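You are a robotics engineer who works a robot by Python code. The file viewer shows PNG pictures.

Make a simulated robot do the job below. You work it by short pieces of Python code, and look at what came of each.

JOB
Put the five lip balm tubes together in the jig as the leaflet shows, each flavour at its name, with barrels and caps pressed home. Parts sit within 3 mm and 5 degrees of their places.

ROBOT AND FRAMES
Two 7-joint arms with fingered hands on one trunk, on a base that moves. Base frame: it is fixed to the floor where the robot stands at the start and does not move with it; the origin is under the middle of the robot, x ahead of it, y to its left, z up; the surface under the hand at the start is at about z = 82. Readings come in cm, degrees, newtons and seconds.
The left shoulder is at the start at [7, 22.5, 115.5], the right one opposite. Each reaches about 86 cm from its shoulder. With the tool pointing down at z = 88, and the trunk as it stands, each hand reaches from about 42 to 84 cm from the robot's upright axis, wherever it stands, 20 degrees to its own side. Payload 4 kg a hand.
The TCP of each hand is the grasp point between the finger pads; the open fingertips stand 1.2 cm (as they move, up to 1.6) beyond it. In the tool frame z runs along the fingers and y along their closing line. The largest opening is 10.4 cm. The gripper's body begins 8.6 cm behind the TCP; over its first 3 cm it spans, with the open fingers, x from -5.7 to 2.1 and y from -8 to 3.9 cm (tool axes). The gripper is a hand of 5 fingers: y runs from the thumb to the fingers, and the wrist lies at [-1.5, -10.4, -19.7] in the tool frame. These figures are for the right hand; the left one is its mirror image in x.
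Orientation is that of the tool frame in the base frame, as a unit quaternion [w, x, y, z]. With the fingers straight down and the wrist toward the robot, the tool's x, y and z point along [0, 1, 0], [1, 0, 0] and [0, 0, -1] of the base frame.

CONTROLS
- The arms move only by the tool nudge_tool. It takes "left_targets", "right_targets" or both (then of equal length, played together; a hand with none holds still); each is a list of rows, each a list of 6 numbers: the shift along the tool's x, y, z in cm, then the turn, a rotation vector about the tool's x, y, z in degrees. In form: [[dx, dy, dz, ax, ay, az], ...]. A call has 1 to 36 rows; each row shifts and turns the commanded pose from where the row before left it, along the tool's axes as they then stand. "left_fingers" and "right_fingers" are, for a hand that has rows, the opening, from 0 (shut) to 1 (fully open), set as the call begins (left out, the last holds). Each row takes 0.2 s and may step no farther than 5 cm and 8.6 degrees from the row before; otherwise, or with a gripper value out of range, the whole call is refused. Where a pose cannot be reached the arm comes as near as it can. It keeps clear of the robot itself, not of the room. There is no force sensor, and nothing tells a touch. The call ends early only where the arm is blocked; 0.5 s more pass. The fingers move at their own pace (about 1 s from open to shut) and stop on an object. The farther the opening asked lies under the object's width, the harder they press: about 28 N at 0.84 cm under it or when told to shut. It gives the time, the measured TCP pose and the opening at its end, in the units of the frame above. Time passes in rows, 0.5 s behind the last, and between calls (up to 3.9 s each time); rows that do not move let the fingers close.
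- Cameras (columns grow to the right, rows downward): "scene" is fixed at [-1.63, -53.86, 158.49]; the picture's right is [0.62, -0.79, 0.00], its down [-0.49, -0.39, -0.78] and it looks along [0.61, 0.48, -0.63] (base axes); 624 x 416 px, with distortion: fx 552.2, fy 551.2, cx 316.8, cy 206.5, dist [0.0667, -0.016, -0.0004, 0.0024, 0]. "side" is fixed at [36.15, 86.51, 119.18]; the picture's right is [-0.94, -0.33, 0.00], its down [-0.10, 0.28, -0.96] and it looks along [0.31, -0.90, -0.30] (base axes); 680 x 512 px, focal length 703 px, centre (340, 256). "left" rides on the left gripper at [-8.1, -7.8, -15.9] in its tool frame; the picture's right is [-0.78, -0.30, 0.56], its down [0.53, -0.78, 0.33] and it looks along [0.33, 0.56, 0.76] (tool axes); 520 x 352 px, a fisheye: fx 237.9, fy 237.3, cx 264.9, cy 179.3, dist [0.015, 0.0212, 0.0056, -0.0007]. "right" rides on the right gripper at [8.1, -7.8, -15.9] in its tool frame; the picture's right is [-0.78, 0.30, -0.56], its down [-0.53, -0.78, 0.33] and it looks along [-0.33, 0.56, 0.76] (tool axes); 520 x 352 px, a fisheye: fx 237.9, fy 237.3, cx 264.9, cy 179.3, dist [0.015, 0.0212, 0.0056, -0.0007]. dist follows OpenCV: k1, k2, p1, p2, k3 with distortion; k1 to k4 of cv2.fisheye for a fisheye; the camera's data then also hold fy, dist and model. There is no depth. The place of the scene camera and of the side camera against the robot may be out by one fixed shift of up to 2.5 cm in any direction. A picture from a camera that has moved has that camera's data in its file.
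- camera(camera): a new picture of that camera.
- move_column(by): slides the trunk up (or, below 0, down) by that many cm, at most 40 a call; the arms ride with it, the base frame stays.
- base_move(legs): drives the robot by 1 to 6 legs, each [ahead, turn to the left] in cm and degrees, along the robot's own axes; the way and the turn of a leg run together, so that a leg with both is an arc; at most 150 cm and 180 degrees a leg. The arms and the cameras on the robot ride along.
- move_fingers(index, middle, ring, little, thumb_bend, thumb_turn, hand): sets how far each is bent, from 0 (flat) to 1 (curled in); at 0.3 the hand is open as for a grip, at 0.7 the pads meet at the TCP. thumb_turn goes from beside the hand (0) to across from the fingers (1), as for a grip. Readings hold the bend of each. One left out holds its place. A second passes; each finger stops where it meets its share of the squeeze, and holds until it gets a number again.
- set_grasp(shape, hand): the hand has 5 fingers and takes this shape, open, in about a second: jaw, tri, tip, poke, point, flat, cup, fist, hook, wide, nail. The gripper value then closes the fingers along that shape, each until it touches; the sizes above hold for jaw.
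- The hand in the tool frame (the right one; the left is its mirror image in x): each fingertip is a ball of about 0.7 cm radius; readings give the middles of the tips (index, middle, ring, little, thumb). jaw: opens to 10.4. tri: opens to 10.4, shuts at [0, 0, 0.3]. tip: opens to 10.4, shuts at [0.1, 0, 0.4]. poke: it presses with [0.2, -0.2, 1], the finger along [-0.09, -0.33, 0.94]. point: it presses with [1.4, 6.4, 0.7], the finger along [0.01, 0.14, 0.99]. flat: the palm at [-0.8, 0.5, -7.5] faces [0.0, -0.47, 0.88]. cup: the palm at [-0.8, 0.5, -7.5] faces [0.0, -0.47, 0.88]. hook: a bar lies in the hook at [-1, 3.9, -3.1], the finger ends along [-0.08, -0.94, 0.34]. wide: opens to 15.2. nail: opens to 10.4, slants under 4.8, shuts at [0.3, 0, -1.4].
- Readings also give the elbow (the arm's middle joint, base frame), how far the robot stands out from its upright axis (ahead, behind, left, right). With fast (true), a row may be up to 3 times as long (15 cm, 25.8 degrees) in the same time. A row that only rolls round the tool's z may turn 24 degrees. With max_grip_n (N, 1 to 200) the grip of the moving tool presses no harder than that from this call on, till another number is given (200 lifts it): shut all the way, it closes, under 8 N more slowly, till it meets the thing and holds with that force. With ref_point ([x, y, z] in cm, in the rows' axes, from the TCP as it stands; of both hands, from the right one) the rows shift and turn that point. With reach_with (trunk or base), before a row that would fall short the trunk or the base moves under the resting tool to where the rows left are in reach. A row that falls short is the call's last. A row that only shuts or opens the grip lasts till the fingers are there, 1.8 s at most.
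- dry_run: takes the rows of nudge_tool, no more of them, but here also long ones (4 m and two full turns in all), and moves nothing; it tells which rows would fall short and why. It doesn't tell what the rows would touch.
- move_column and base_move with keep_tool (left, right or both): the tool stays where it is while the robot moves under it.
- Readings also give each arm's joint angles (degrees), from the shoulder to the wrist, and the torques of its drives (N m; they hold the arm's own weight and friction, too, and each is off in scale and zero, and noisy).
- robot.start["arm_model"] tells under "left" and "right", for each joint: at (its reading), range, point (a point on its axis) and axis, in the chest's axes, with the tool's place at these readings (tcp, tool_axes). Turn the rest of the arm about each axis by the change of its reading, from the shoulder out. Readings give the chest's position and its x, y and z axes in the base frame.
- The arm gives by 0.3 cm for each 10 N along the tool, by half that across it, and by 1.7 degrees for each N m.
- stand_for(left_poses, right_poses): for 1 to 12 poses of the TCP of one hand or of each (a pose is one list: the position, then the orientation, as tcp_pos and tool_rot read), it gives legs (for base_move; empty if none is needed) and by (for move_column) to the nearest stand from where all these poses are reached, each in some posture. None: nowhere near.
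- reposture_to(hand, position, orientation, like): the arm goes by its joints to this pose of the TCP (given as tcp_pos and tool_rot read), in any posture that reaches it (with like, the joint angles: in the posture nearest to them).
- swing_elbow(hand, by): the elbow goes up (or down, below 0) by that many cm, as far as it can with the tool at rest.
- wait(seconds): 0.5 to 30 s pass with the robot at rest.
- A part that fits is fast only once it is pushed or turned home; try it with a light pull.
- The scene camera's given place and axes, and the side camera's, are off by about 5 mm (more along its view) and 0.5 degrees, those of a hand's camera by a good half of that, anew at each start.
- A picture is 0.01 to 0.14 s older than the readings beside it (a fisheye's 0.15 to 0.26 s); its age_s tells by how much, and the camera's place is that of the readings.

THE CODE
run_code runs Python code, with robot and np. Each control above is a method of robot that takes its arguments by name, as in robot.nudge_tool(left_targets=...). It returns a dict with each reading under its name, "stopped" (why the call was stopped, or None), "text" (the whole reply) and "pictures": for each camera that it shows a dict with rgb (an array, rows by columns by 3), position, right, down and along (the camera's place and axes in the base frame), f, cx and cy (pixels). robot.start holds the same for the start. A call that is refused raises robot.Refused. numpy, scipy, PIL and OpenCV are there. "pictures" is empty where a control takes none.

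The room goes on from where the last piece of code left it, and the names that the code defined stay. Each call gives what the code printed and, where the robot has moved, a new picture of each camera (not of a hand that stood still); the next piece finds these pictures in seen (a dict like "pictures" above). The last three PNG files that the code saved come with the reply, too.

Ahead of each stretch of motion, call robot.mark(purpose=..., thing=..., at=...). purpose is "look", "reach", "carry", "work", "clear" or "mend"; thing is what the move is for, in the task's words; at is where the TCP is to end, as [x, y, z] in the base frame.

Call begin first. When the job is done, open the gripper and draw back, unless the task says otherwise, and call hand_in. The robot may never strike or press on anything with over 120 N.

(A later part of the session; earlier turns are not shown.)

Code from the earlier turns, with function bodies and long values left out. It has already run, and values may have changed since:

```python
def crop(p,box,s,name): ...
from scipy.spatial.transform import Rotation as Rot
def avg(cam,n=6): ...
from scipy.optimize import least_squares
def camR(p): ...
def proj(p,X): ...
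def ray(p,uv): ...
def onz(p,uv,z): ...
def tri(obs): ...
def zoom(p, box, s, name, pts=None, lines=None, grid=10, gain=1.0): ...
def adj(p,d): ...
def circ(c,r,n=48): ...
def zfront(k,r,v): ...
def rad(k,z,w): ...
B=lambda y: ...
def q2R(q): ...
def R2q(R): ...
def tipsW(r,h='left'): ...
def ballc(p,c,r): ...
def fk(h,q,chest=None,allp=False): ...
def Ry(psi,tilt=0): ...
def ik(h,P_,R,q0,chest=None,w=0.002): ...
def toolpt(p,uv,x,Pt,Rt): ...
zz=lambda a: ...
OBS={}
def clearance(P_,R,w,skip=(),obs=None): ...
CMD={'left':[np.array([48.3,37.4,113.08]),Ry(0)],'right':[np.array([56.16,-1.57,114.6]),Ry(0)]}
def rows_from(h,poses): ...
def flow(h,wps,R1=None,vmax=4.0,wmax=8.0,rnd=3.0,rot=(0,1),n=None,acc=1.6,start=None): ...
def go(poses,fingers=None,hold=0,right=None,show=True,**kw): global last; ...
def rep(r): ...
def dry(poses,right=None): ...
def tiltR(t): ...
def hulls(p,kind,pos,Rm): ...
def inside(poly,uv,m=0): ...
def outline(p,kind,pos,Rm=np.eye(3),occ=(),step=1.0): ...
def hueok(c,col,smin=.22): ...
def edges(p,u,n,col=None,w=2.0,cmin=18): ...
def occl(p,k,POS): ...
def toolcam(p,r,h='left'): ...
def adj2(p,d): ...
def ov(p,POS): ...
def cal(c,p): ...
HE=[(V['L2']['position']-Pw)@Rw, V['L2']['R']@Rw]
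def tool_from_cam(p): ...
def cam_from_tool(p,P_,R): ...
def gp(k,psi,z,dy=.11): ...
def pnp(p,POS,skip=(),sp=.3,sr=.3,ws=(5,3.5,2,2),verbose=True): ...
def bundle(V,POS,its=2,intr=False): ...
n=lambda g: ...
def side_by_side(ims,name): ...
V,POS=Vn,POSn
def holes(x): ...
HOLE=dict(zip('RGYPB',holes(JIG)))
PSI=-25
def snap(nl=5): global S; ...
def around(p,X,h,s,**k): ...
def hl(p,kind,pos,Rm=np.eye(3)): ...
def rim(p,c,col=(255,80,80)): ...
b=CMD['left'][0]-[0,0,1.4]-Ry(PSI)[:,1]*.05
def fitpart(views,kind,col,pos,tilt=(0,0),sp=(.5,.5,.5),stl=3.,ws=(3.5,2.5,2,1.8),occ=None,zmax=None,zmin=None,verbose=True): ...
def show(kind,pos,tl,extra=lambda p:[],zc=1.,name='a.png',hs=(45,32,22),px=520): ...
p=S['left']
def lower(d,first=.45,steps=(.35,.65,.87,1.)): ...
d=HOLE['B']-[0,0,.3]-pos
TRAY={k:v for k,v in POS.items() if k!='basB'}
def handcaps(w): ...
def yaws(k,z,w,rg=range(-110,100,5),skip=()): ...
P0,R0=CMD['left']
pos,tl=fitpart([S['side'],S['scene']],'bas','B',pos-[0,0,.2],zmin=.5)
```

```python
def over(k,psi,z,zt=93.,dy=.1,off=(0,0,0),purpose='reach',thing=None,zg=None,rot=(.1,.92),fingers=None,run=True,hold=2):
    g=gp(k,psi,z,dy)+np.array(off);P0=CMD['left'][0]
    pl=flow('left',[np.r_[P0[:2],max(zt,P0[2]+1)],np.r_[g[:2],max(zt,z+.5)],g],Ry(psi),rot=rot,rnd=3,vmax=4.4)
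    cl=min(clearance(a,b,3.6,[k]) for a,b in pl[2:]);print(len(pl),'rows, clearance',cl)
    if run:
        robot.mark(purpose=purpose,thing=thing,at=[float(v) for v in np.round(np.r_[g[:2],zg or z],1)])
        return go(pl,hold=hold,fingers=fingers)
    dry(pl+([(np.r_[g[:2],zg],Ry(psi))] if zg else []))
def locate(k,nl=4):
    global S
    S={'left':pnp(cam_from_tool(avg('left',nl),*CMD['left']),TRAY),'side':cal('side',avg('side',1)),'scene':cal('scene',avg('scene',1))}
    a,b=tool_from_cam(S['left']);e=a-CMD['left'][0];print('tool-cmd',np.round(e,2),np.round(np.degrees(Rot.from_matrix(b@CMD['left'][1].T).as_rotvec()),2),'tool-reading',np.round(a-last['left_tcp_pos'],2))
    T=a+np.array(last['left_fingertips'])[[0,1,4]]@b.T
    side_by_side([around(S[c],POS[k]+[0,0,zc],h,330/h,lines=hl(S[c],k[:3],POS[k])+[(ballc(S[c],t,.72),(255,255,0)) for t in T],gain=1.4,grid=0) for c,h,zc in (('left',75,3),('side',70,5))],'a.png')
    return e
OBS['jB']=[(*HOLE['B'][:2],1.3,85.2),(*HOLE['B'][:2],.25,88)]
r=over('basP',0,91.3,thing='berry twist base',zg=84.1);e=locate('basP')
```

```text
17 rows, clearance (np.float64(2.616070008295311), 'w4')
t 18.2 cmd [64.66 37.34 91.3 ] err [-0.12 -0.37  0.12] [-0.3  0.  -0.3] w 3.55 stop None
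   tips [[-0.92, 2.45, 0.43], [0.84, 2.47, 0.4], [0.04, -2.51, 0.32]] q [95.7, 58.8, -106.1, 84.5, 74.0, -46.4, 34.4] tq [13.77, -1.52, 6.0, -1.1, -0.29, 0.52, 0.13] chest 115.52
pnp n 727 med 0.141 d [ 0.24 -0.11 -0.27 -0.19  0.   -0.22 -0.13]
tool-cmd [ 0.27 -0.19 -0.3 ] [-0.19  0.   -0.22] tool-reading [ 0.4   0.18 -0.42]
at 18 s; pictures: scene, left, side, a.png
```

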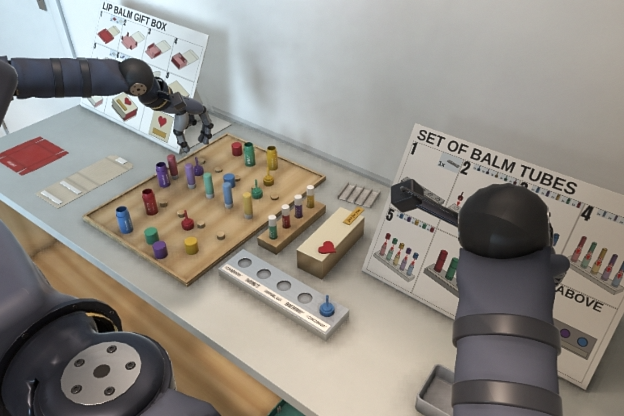

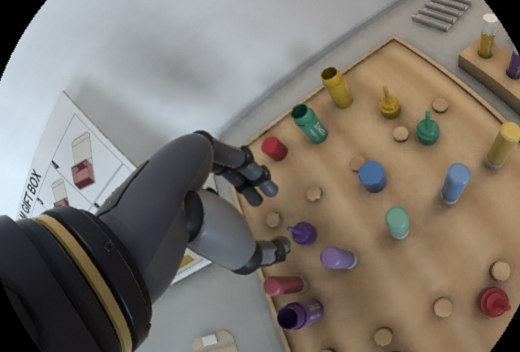

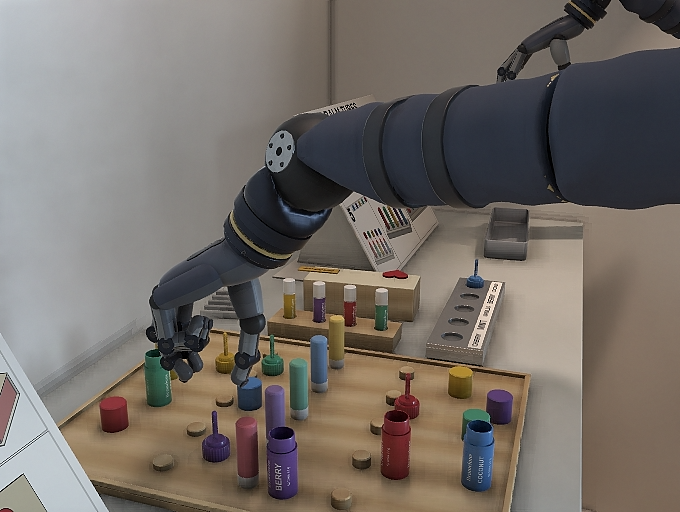

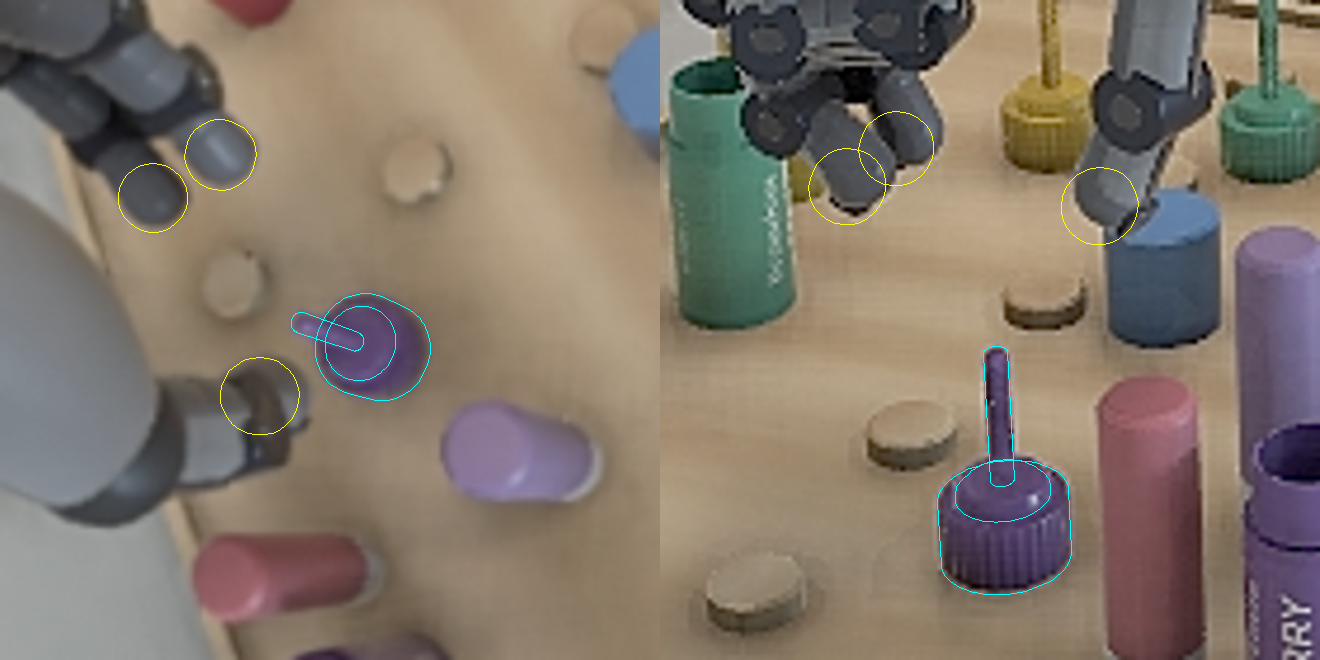

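```python
HE[0]=np.array([-7.91,-8.30,-15.94])
e=locate('basP')
```

```text
pnp n 726 med 0.14 d [ 0.05 -0.25  0.02 -0.19 -0.   -0.22 -0.13]
tool-cmd [ 0.08 -0.33 -0.01] [-0.19 -0.   -0.22] tool-reading [ 0.2   0.04 -0.13]
at 18 s; pictures: a.png
```

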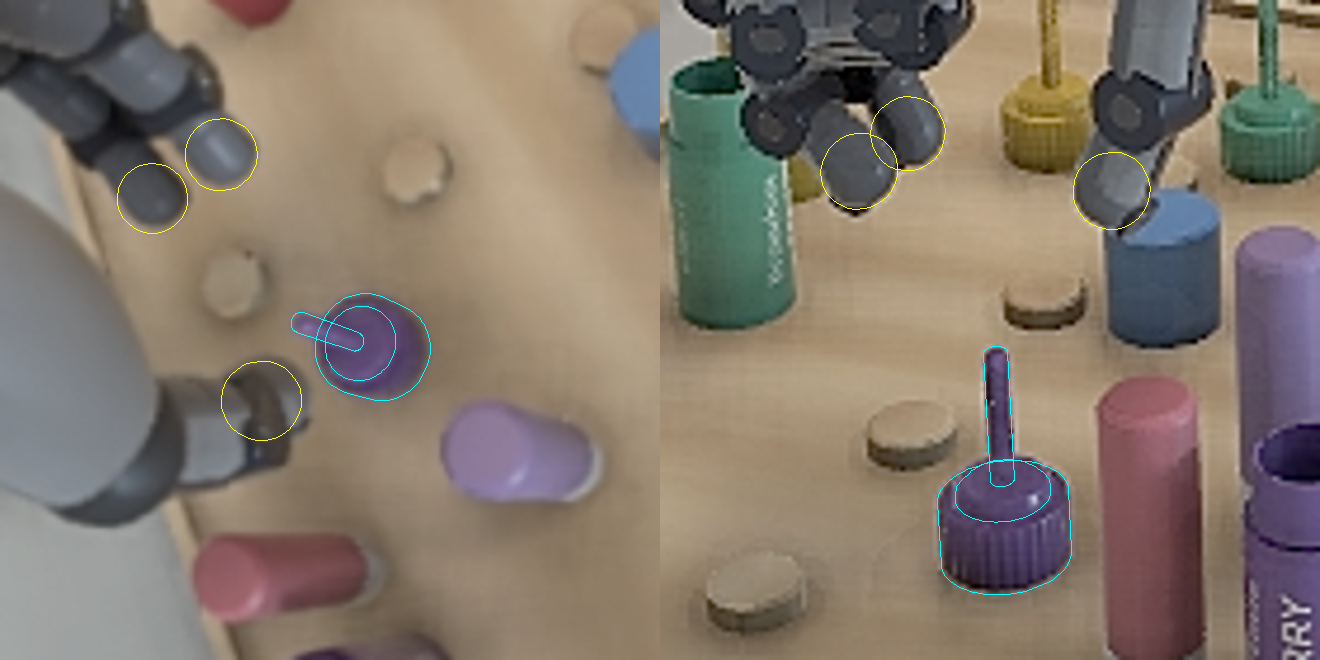

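```python
def descend(k,z,e,dy=0.,vmax=2.5):
    P0,R=CMD['left'];g=np.r_[POS[k][:2],z]-R[:,1]*dy-e
    return go(flow('left',[np.r_[g[:2],P0[2]-1.2],g],vmax=vmax,acc=.8,rnd=.8))
def grab(k,force=8,hold=2):
    global S
    r=go([],fingers=0,hold=hold,max_grip_n=force)
    TRAY.pop(k,None);OBS.pop(k,None)
    S={'left':pnp(cam_from_tool(avg('left',3),*CMD['left']),TRAY),'side':cal('side',avg('side',1)),'scene':cal('scene',avg('scene',1))}
    a,b=tool_from_cam(S['left']);print('tool-cmd',np.round(a-CMD['left'][0],2),'part in tool',np.round((POS[k]-a)@b,2))
    show(k[:3],POS[k],(0,0),zc=dict(bas=1.5,bar=3,bal=3,cap=1.3)[k[:3]],hs=(50,50,28))
    return a
descend('basP',84.1,e)
a=grab('basP')
```

```text
t 19.8 cmd [64.69 37.67 84.11] err [-0.11 -0.1   0.22] [-0.3  0.  -0.4] w 3.55 stop None
   tips [[-0.92, 2.45, 0.43], [0.84, 2.47, 0.4], [0.04, -2.51, 0.32]] q [88.4, 56.7, -108.8, 80.6, 69.8, -37.4, 37.5] tq [13.43, 0.16, 5.88, -1.51, -0.27, 0.68, 0.12] chest 115.56
t 21.5 cmd [64.69 37.67 84.11] err [-0.12 -0.05  0.22] [-0.2  0.  -0.3] w 1.94 stop None
   tips [[-0.89, 1.51, 0.4], [0.81, 1.47, 0.38], [0.0, -1.81, 0.32]] q [88.4, 56.7, -108.8, 80.6, 69.7, -37.4, 37.5] tq [13.83, 0.12, 5.54, -1.06, -0.16, 0.55, 0.13] chest 115.56
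pnp n 835 med 0.149 d [ 0.04 -0.1   0.09 -0.16  0.06 -0.15 -0.11]
tool-cmd [ 0.05 -0.17  0.06] part in tool [-0.16  0.03  1.57]
at 22 s; pictures: scene, left, side, a.png
```

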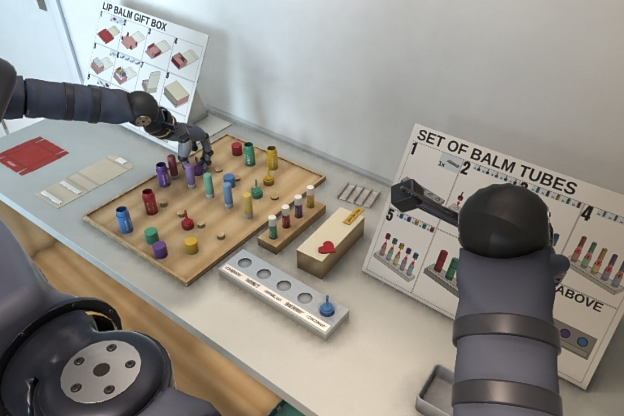

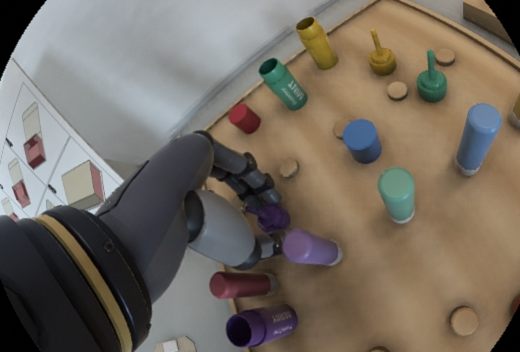

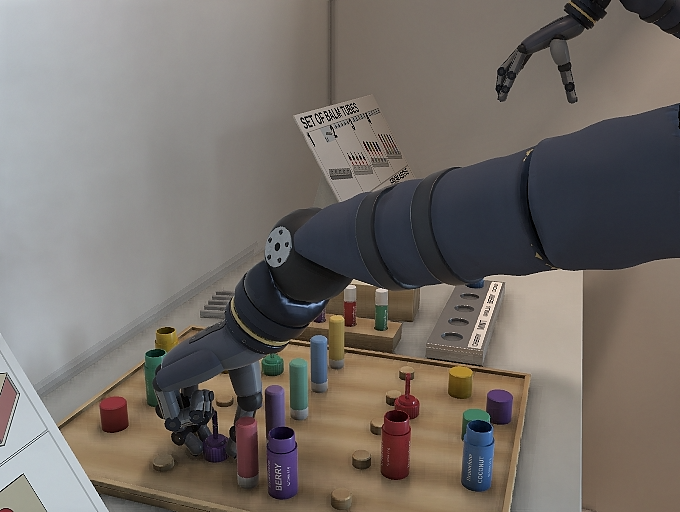

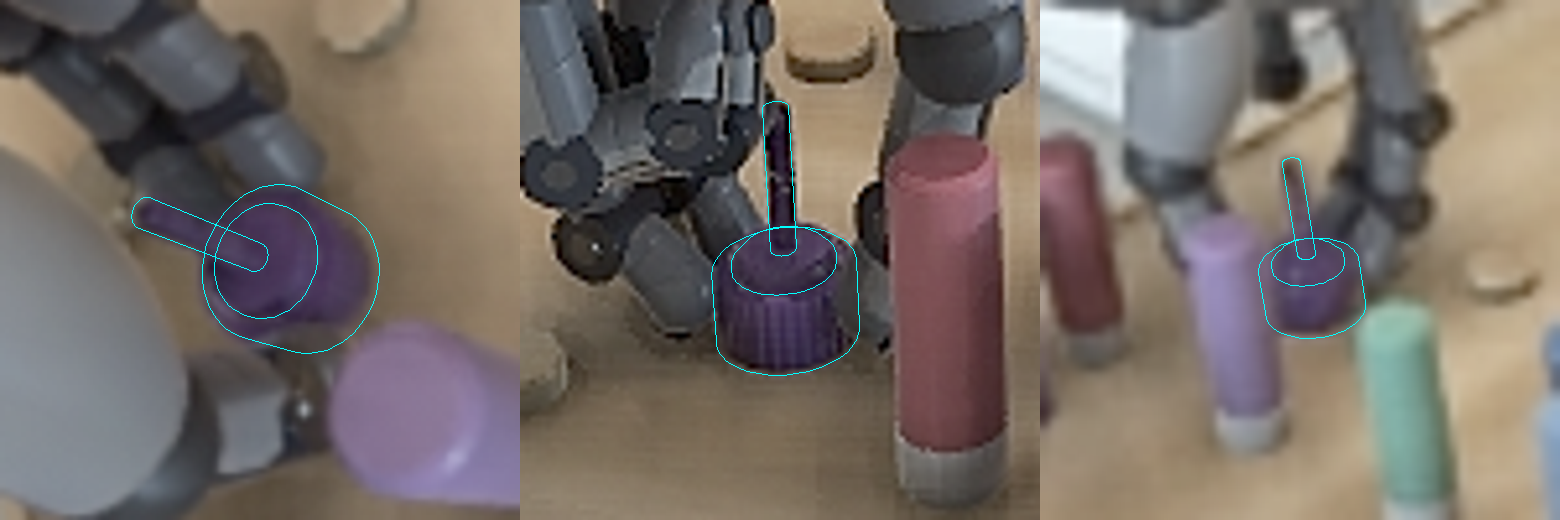

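```python
FF=np.array([.19,-.25,0.])
NAME=dict(R='cherry',G='mint',Y='vanilla',P='berry',B='coconut');KN=dict(bas='twist base',bar='barrel',bal='balm stick',cap='cap')
def carry(k,txy,zh,zt,zend,psi=PSI,rot=(.13,.9),zt2=None,run=True,rnd=3.):
    P0=CMD['left'][0];t=np.r_[txy,zh]-FF
    pl=flow('left',[np.r_[P0[:2],zt],np.r_[t[:2],zt2 or zt],t],Ry(psi),rot=rot,rnd=rnd,vmax=4.3)
    print(len(pl),'rows, clearance',min(clearance(a,b,2.4,['j'+k[-1]]) for a,b in pl))
    if not run:return dry(pl)
    robot.mark(purpose='carry',thing=NAME[k[-1]]+' '+KN[k[:3]],at=[float(v) for v in np.round(np.r_[txy,zend],1)])
    return go(pl,hold=2)
def base_over(c,dz=1.5):
    snap(3);b=CMD['left'][0]+FF-[0,0,dz]
    pos,tl=fitpart([S['side'],S['scene']],'bas',c,b);print('off',pos-HOLE[c],'part-cmd',pos-CMD['left'][0])
    show('bas',pos,tl,lambda p:rim(p,c));return pos,tl
carry('basP',HOLE['P'][:2],86.6,93.5,85.2,zt2=92.5)
pos,tl=base_over('P')
```

```text
17 rows, clearance (np.float64(1.0719322701583545), 'balR')
t 25.5 cmd [48.67 -8.77 86.6 ] err [ 0.33 -0.14  0.08] [-0.1 -0.1  0.1] w 1.99 stop None
   tips [[-0.89, 1.51, 0.4], [0.95, 1.35, 0.39], [0.03, -1.91, 0.2]] q [90.8, 10.6, -107.0, 103.6, 48.0, -63.9, 83.0] tq [14.5, 0.21, 5.86, -0.23, -0.6, -0.04, 0.07] chest 115.56
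basP pos [48.97 -9.03 85.11] tilt [ 1.1 -0.6] sd [0.05 0.05 0.03 0.99 0.79] n [90, 67] med 0.16
off [ 0.11109521 -0.01149332  1.18503355] part-cmd [ 0.30109521 -0.26149332 -1.49425133]
at 26 s; pictures: scene, left, side, a.png
```

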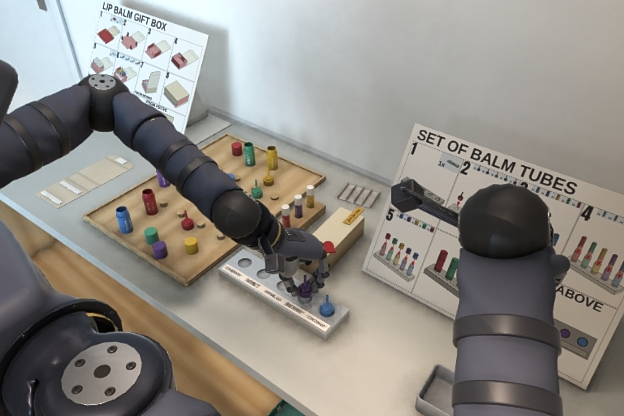

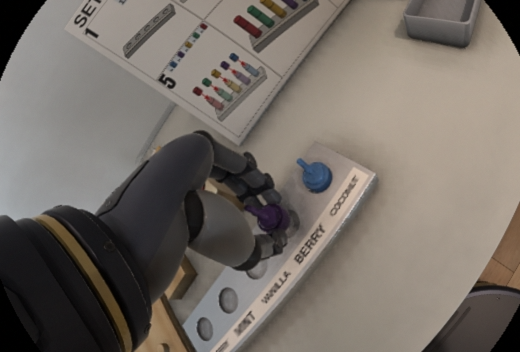

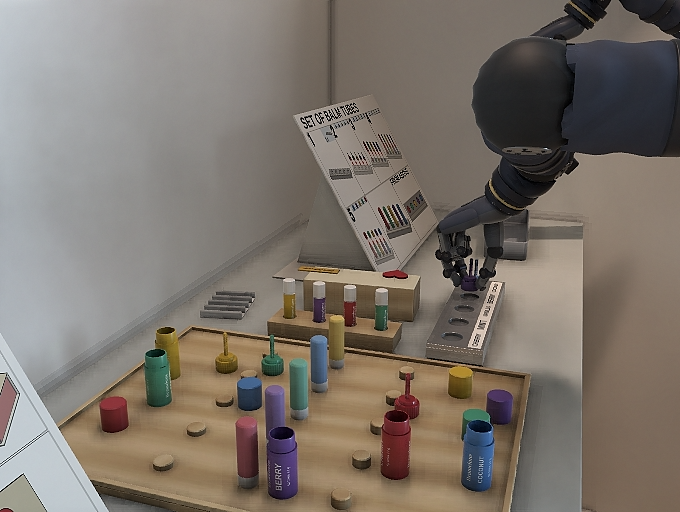

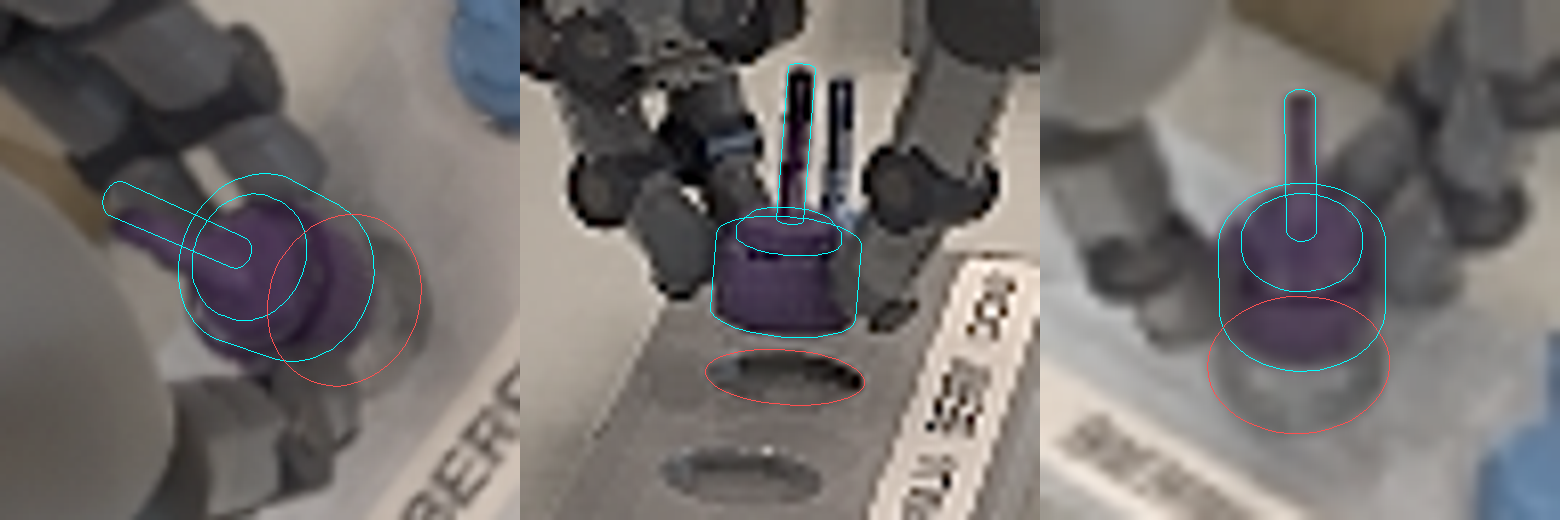

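```python
def base_in(c,pos,depth=.28):
    d=HOLE[c]-[0,0,depth]-pos
    go(lower(d,first=.35),hold=1)
    snap(1);p2,tl=fitpart([S['side'],S['scene']],'bas',c,pos+d,zmin=.4);o=p2-HOLE[c];print('off',o)
    if np.hypot(*o[:2])>.15 or o[2]>-.08:
        show('bas',p2,tl,lambda p:rim(p,c));print('NOT RELEASED');return p2
    robot.mark(purpose='clear',thing=NAME[c]+' twist base',at=[float(v) for v in np.round(np.r_[HOLE[c][:2],90],1)])
    P0,R0=CMD['left'];go([(P0+[0,0,.1],R0)],fingers=.34,hold=1)
    snap(1);p2,tl=fitpart([S['side'],S['scene']],'bas',c,p2-[0,0,.2],zmin=.55);print('off',p2-HOLE[c])
    show('bas',p2,tl,lambda p:rim(p,c));OBS['j'+c]=[(*HOLE[c][:2],1.3,85.2),(*HOLE[c][:2],.25,88)];return p2
pos=base_in('P',pos)
yaws('basY',84.1,3.5);yaws('basG',84.1,3.5);yaws('basR',84.1,3.5)
```

```text
t 26.6 cmd [48.56 -8.75 85.13] err [ 0.27 -0.06  0.27] [-0.1 -0.2  0.1] w 2.02 stop None
   tips [[-0.89, 1.51, 0.4], [0.92, 1.47, 0.41], [0.03, -1.91, 0.2]] q [89.2, 10.5, -107.8, 103.4, 45.9, -63.6, 83.8] tq [13.6, 0.55, 4.83, 0.12, -0.24, -0.18, 0.03] chest 115.57
basP pos [48.78 -8.97 83.76] tilt [0.7 0.5] sd [0.08 0.07 0.06 1.43 1.27] n [43, 46] med 0.2
off [-0.07625645  0.04693098 -0.16297109]
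t 28.2 cmd [48.56 -8.75 85.23] err [ 0.02 -0.12  0.12] [-0.1 -0.1  0.1] w 3.38 stop None
   tips [[-0.93, 2.38, 0.34], [0.83, 2.44, 0.33], [0.0, -2.59, 0.22]] q [89.1, 10.4, -107.7, 103.3, 46.0, -63.7, 83.8] tq [14.5, -0.19, 5.68, -0.17, -0.62, 0.03, 0.11] chest 115.56
basP pos [49.   -9.04 83.42] tilt [-3.3 -9.1] sd [0.05 0.07 0.09 2.24 0.96] n [49, 32] med 0.26
off [ 0.14462573 -0.02822101 -0.50467547]
basY -110:1.4 -105:1.4 -100:1.4 -95:1.5 -90:1.6 -85:1.7 -80:1.4 -75:1.2 -70:1.0 -65:0.8 -60:0.6 -55:0.5 -50:0.4 -45:0.2 -40:-0.1 -35:-0.3 -30:-0.4 -25:-0.4 -20:-0.3 -15:-0.1 -10:-0.1 -5:0.0 0:0.1 5:0.2 10:0.1 15:-0.2 20:-0.5 25:-0.7 30:-0.7 35:-0.5 40:-0.3 45:0.1 50:-0.1 55:-0.1 60:0.0 65:0.2 70:0.4 75:0.7 80:1.0 85:1.4 90:1.3 95:1.0
basG -110:-0.2 -105:-0.1 -100:0.0 -95:0.1 -90:0.0 -85:-0.0 -80:-0.0 -75:0.0 -70:0.1 -65:0.1 -60:0.2 -55:0.1 -50:0.0 -45:-0.0 -40:-0.0 -35:0.0 -30:0.1 -25:0.2 -20:0.3 -15:0.0 -10:-0.1 -5:-0.2 0:-0.4 5:-0.6 10:-0.6 15:-0.3 20:-0.2 25:-0.2 30:-0.2 35:-0.2 40:-0.2 45:-0.2 50:-0.2 55:-0.2 60:-0.2 65:-0.2 70:-0.2 75:-0.2 80:-0.2 85:-0.2 90:-0.2 95:-0.2
basR -110:0.4 -105:0.2 -100:-0.0 -95:-0.2 -90:-0.4 -85:-0.6 -80:-0.6 -75:-0.6 -70:-0.6 -65:-0.6 -60:-0.6 -55:-0.6 -50:-0.6 -45:-0.6 -40:-0.6 -35:-0.6 -30:-0.6 -25:-0.6 -20:-0.6 -15:-0.6 -10:-0.6 -5:-0.6 0:-0.5 5:-0.3 10:-0.1 15:0.1 20:0.4 25:0.6 30:0.4 35:0.2 40:0.1 45:0.0 50:-0.0 55:0.0 60:0.1 65:0.2 70:0.3 75:0.2 80:0.1 85:0.1 90:0.1 95:0.2
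at 28 s; pictures: scene, left, side, a.png
```

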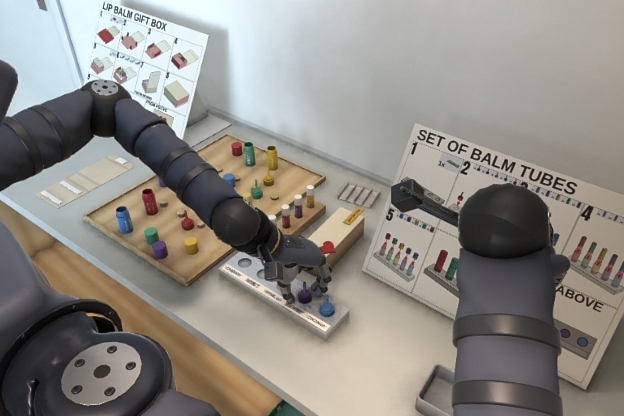

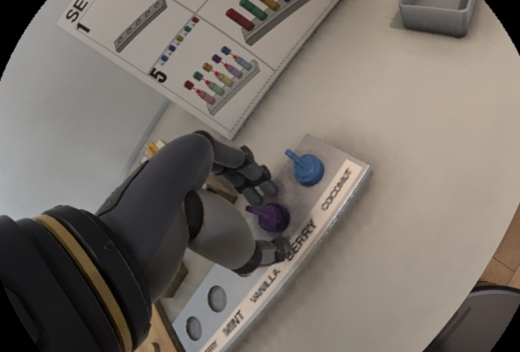

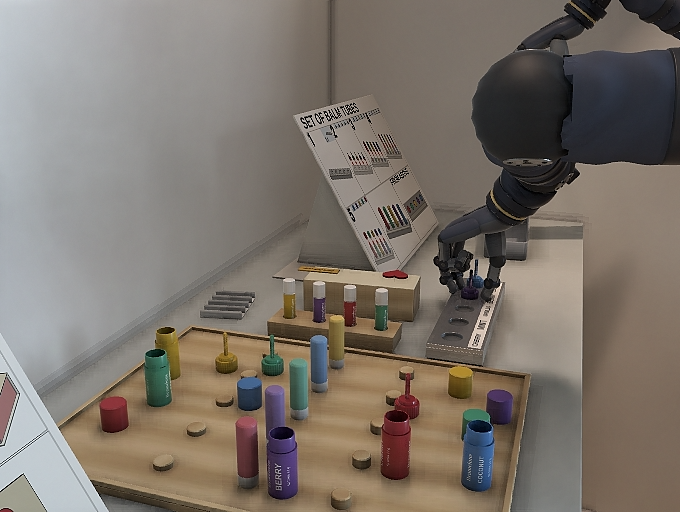

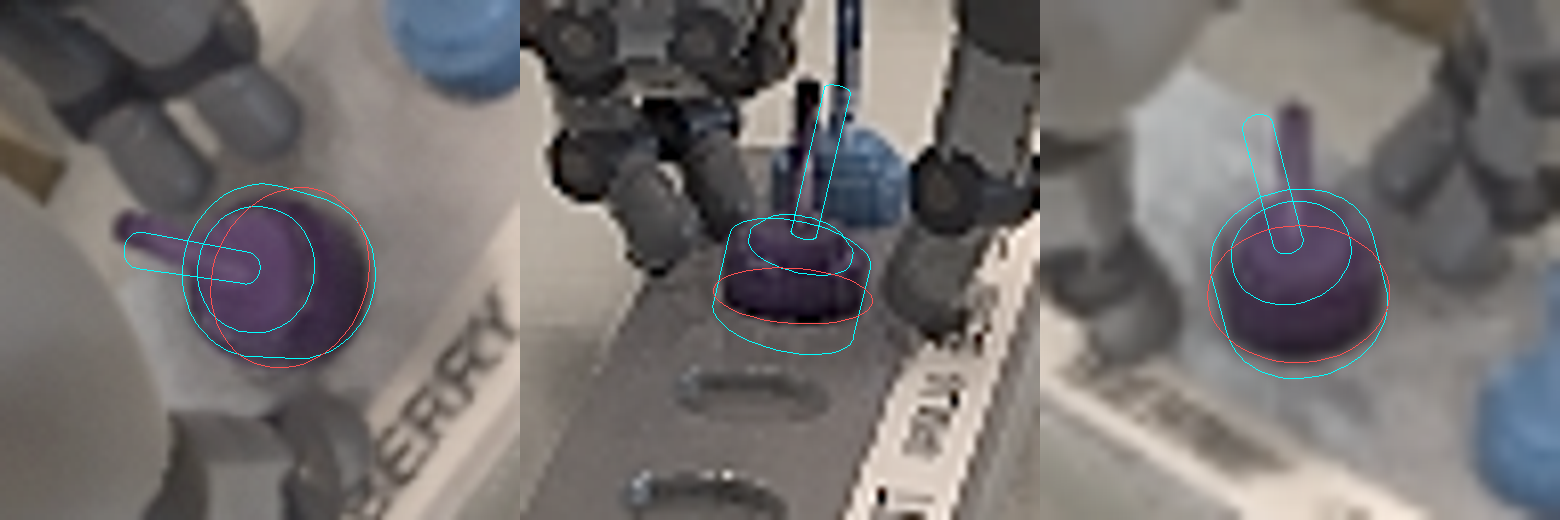

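```python
for a in (-50,-55,-58,-62):print(a,clearance(gp('basY',a,84.1,0),Ry(a),3.5,['basY']))
over('basY',-57,91.3,zg=84.1,run=False,dy=0)
yaws('basG',84.1,3.5,range(-40,20,3),['basY'])
```

```text
-50 (np.float64(0.3719827606804105), 'barY')
-55 (np.float64(0.5207422238300858), 'barY')
-58 (np.float64(0.5912073621472922), 'barY')
-62 (np.float64(0.6785555603412929), 'barY')
13 rows, clearance (np.float64(2.7217332213767484), 'w2')
every row is in reach
left fingertips at the last pose, as now bent (base frame): [[72.9, 18.7, 83.8], [74.4, 19.5, 83.8], [74.1, 23.2, 89.8], [74.9, 23.8, 90.4], [70.9, 23.4, 83.9]]
basG -40:-0.0 -37:-0.0 -34:0.0 -31:0.1 -28:0.1 -25:0.2 -22:0.3 -19:0.4 -16:0.5 -13:0.6 -10:0.6 -7:0.5 -4:0.3 -1:0.2 2:0.1 5:0.0 8:-0.1 11:-0.2 14:-0.2 17:-0.2
at 28 s; pictures: scene, side
```

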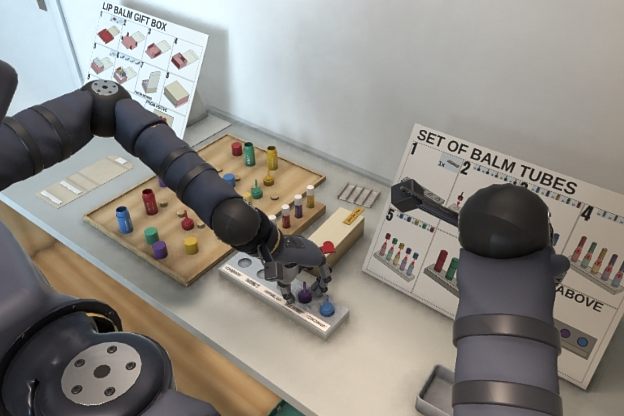

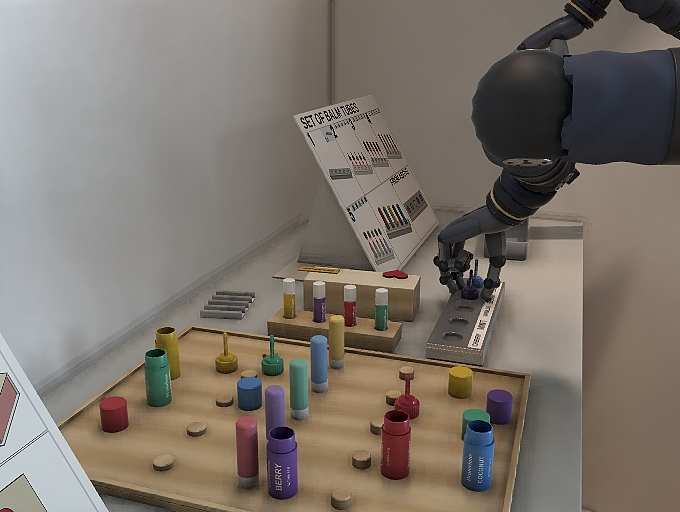

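```python
r=over('basY',-57,91.3,zg=84.1,dy=0,thing='vanilla twist base');e=locate('basY')
JP={}
def check_bases(cs,name='b.png'):
    L={'side':[],'scene':[]}
    for c in cs:
        occ=lambda p:[h[1] for j in cs if j!=c and np.linalg.norm(HOLE[j]-p['position'])<np.linalg.norm(HOLE[c]-p['position']) for h in hulls(p,'bas',HOLE[j]-[0,0,.5],np.eye(3))]
        pos,tl=fitpart([S['side'],S['scene']],'bas',c,HOLE[c]-[0,0,.5],sp=(.1,.1,.1),stl=1.,ws=(2,1.8,1.8),zmin=.55,occ=occ);print('  off',np.round(pos-HOLE[c],2));JP[c]=pos
        for v in L:L[v]+=hl(S[v],'bas',pos,tiltR(tl))
    side_by_side([zoom(S['side'],(425,245,505,350),8,None,lines=L['side'],gain=1.3),zoom(S['scene'],(225,235,345,330),8,None,lines=L['scene'],gain=1.2)],name)
check_bases('BP')
```

```text
13 rows, clearance (np.float64(2.7217332213767484), 'w2')
t 31.3 cmd [72.27 21.25 91.3 ] err [ 0.12 -0.11  0.26] [ 0.1 -0.1  0.1] w 3.38 stop None
   tips [[-0.93, 2.38, 0.34], [0.83, 2.44, 0.33], [0.0, -2.59, 0.22]] q [83.9, 26.4, -84.4, 39.0, 112.7, -62.4, -52.1] tq [19.01, 0.72, 3.57, 0.49, 0.54, 0.52, 0.16] chest 115.81
pnp n 327 med 0.11 d [ 0.33 -0.38  0.06  0.18 -0.08  0.21 -0.06]
tool-cmd [ 0.36 -0.29  0.07] [ 0.18 -0.08  0.21] tool-reading [ 0.24 -0.18 -0.19]
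basB pos [ 48.87 -14.09  83.37] tilt [ 0.5 -0.1] sd [0.03 0.05 0.04 0.87 0.61] n [73, 56] med 0.14
  off [-0.07 -0.08 -0.55]
basP pos [48.84 -9.04 83.38] tilt [-0.3  0.2] sd [0.03 0.04 0.04 1.33 0.57] n [77, 54] med 0.17
  off [-0.02 -0.02 -0.54]
at 31 s; pictures: scene, left, side, a.png, b.png
```

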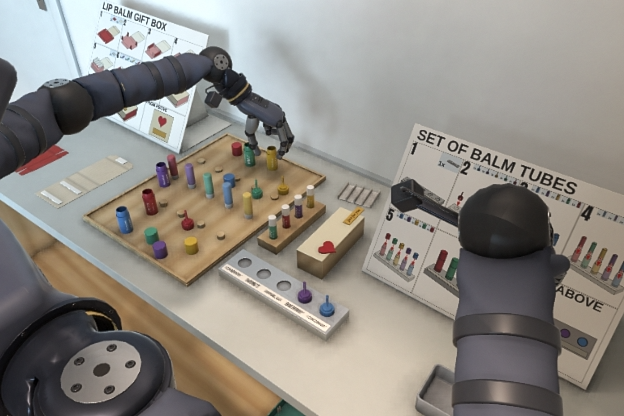

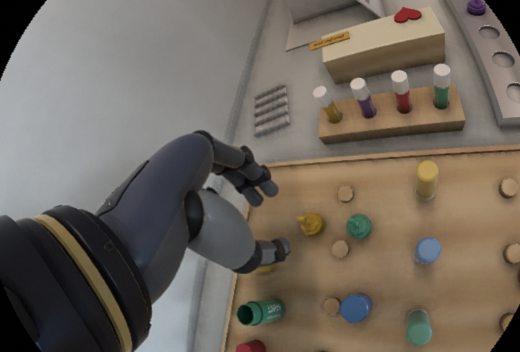

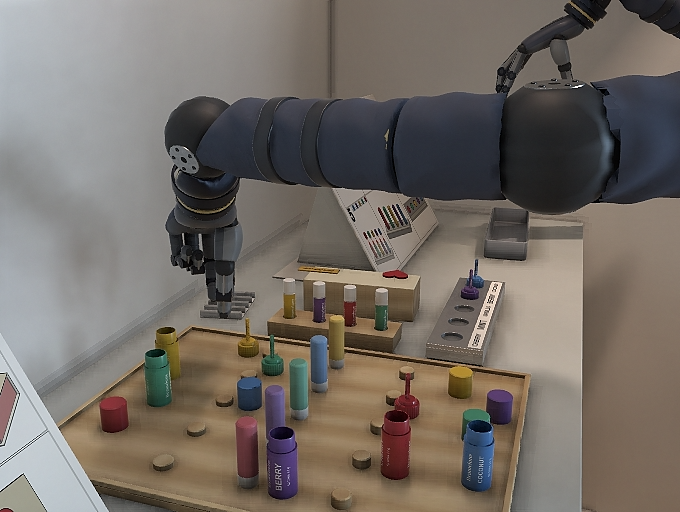

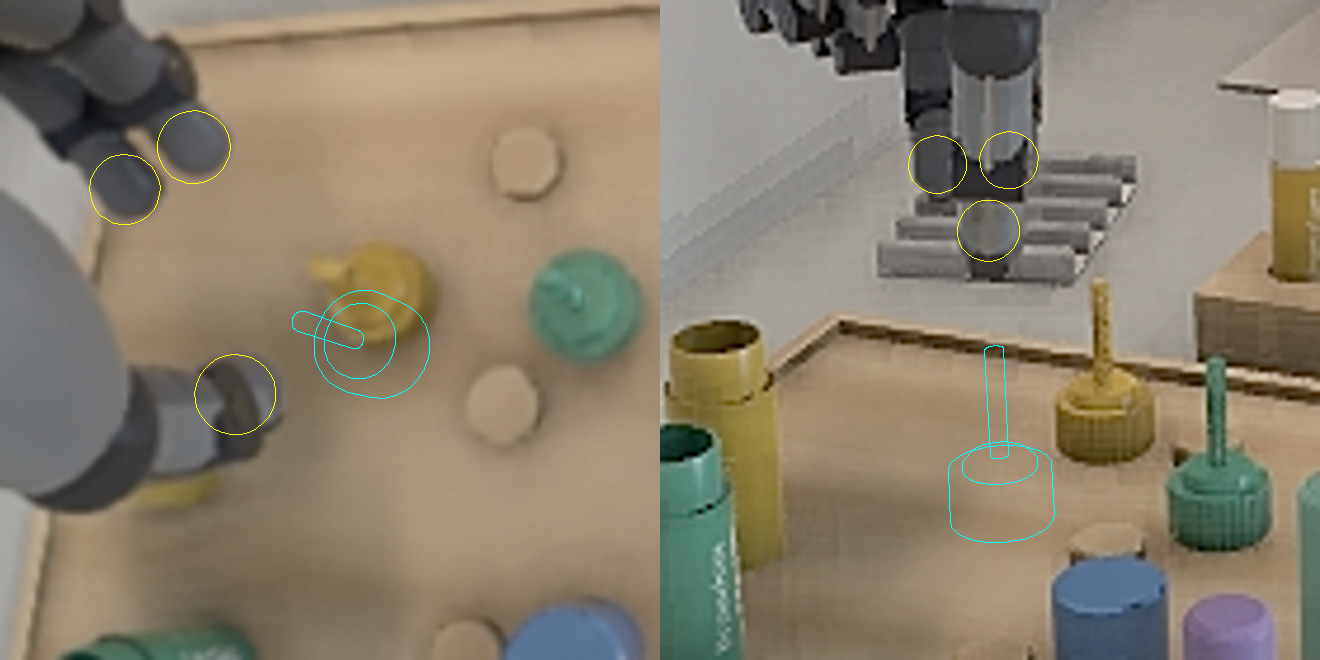

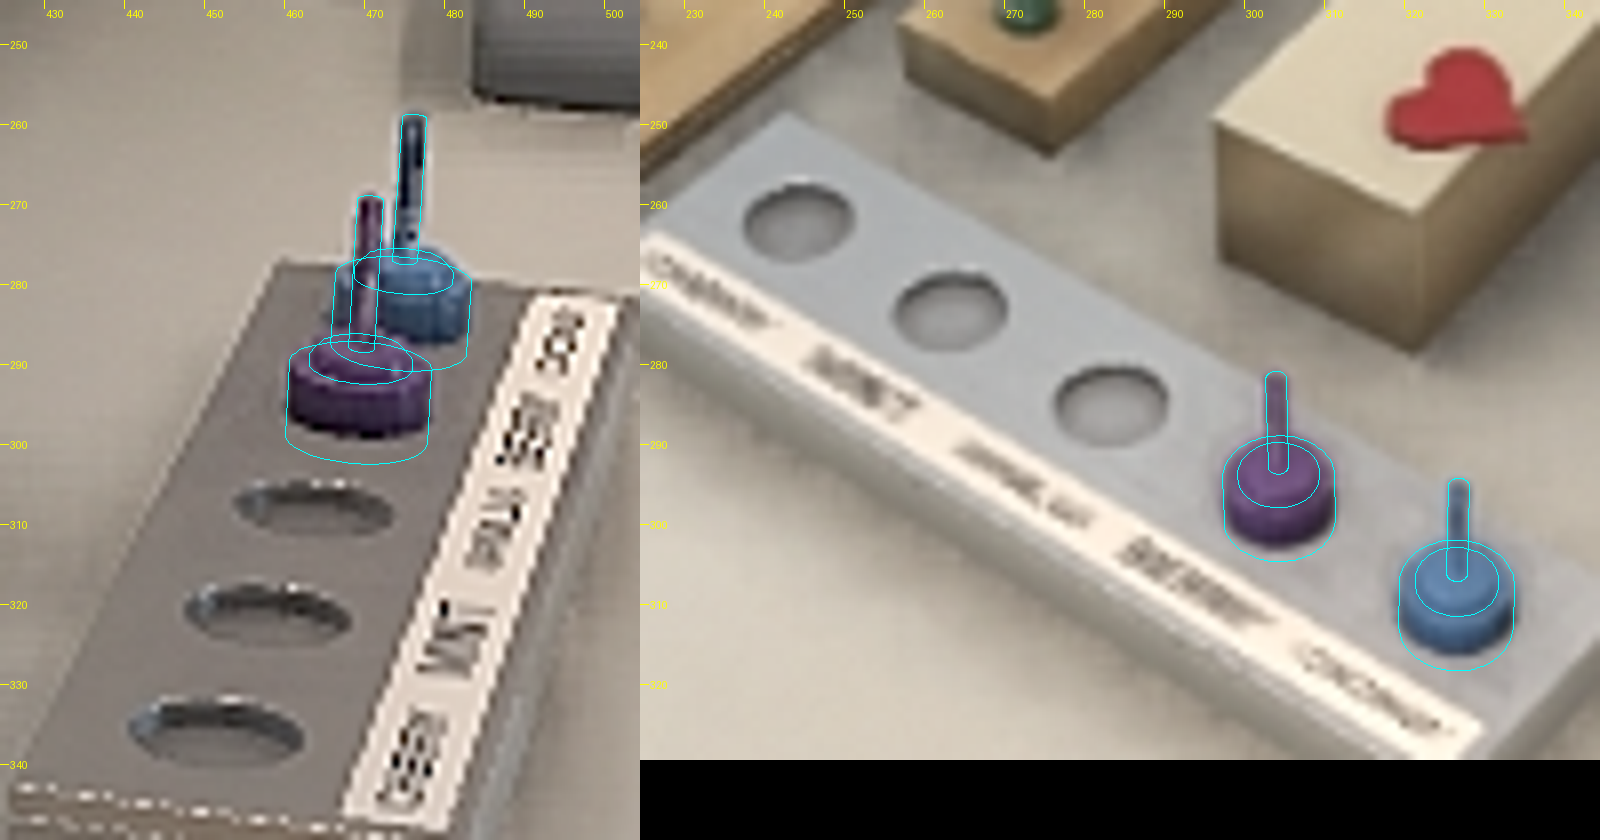

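```python
zoom(S['side'],(130,290,350,420),6,'a.png',lines=ov(S['side'],TRAY),gain=1.2)
zoom(S['scene'],(200,120,330,220),10,'b.png',lines=ov(S['scene'],TRAY),gain=1.2)
zoom(S['left'],(230,140,520,352),5,'c.png',lines=ov(S['left'],TRAY),gain=1.2)
```

```text
at 31 s; pictures: a.png, b.png, c.png
```

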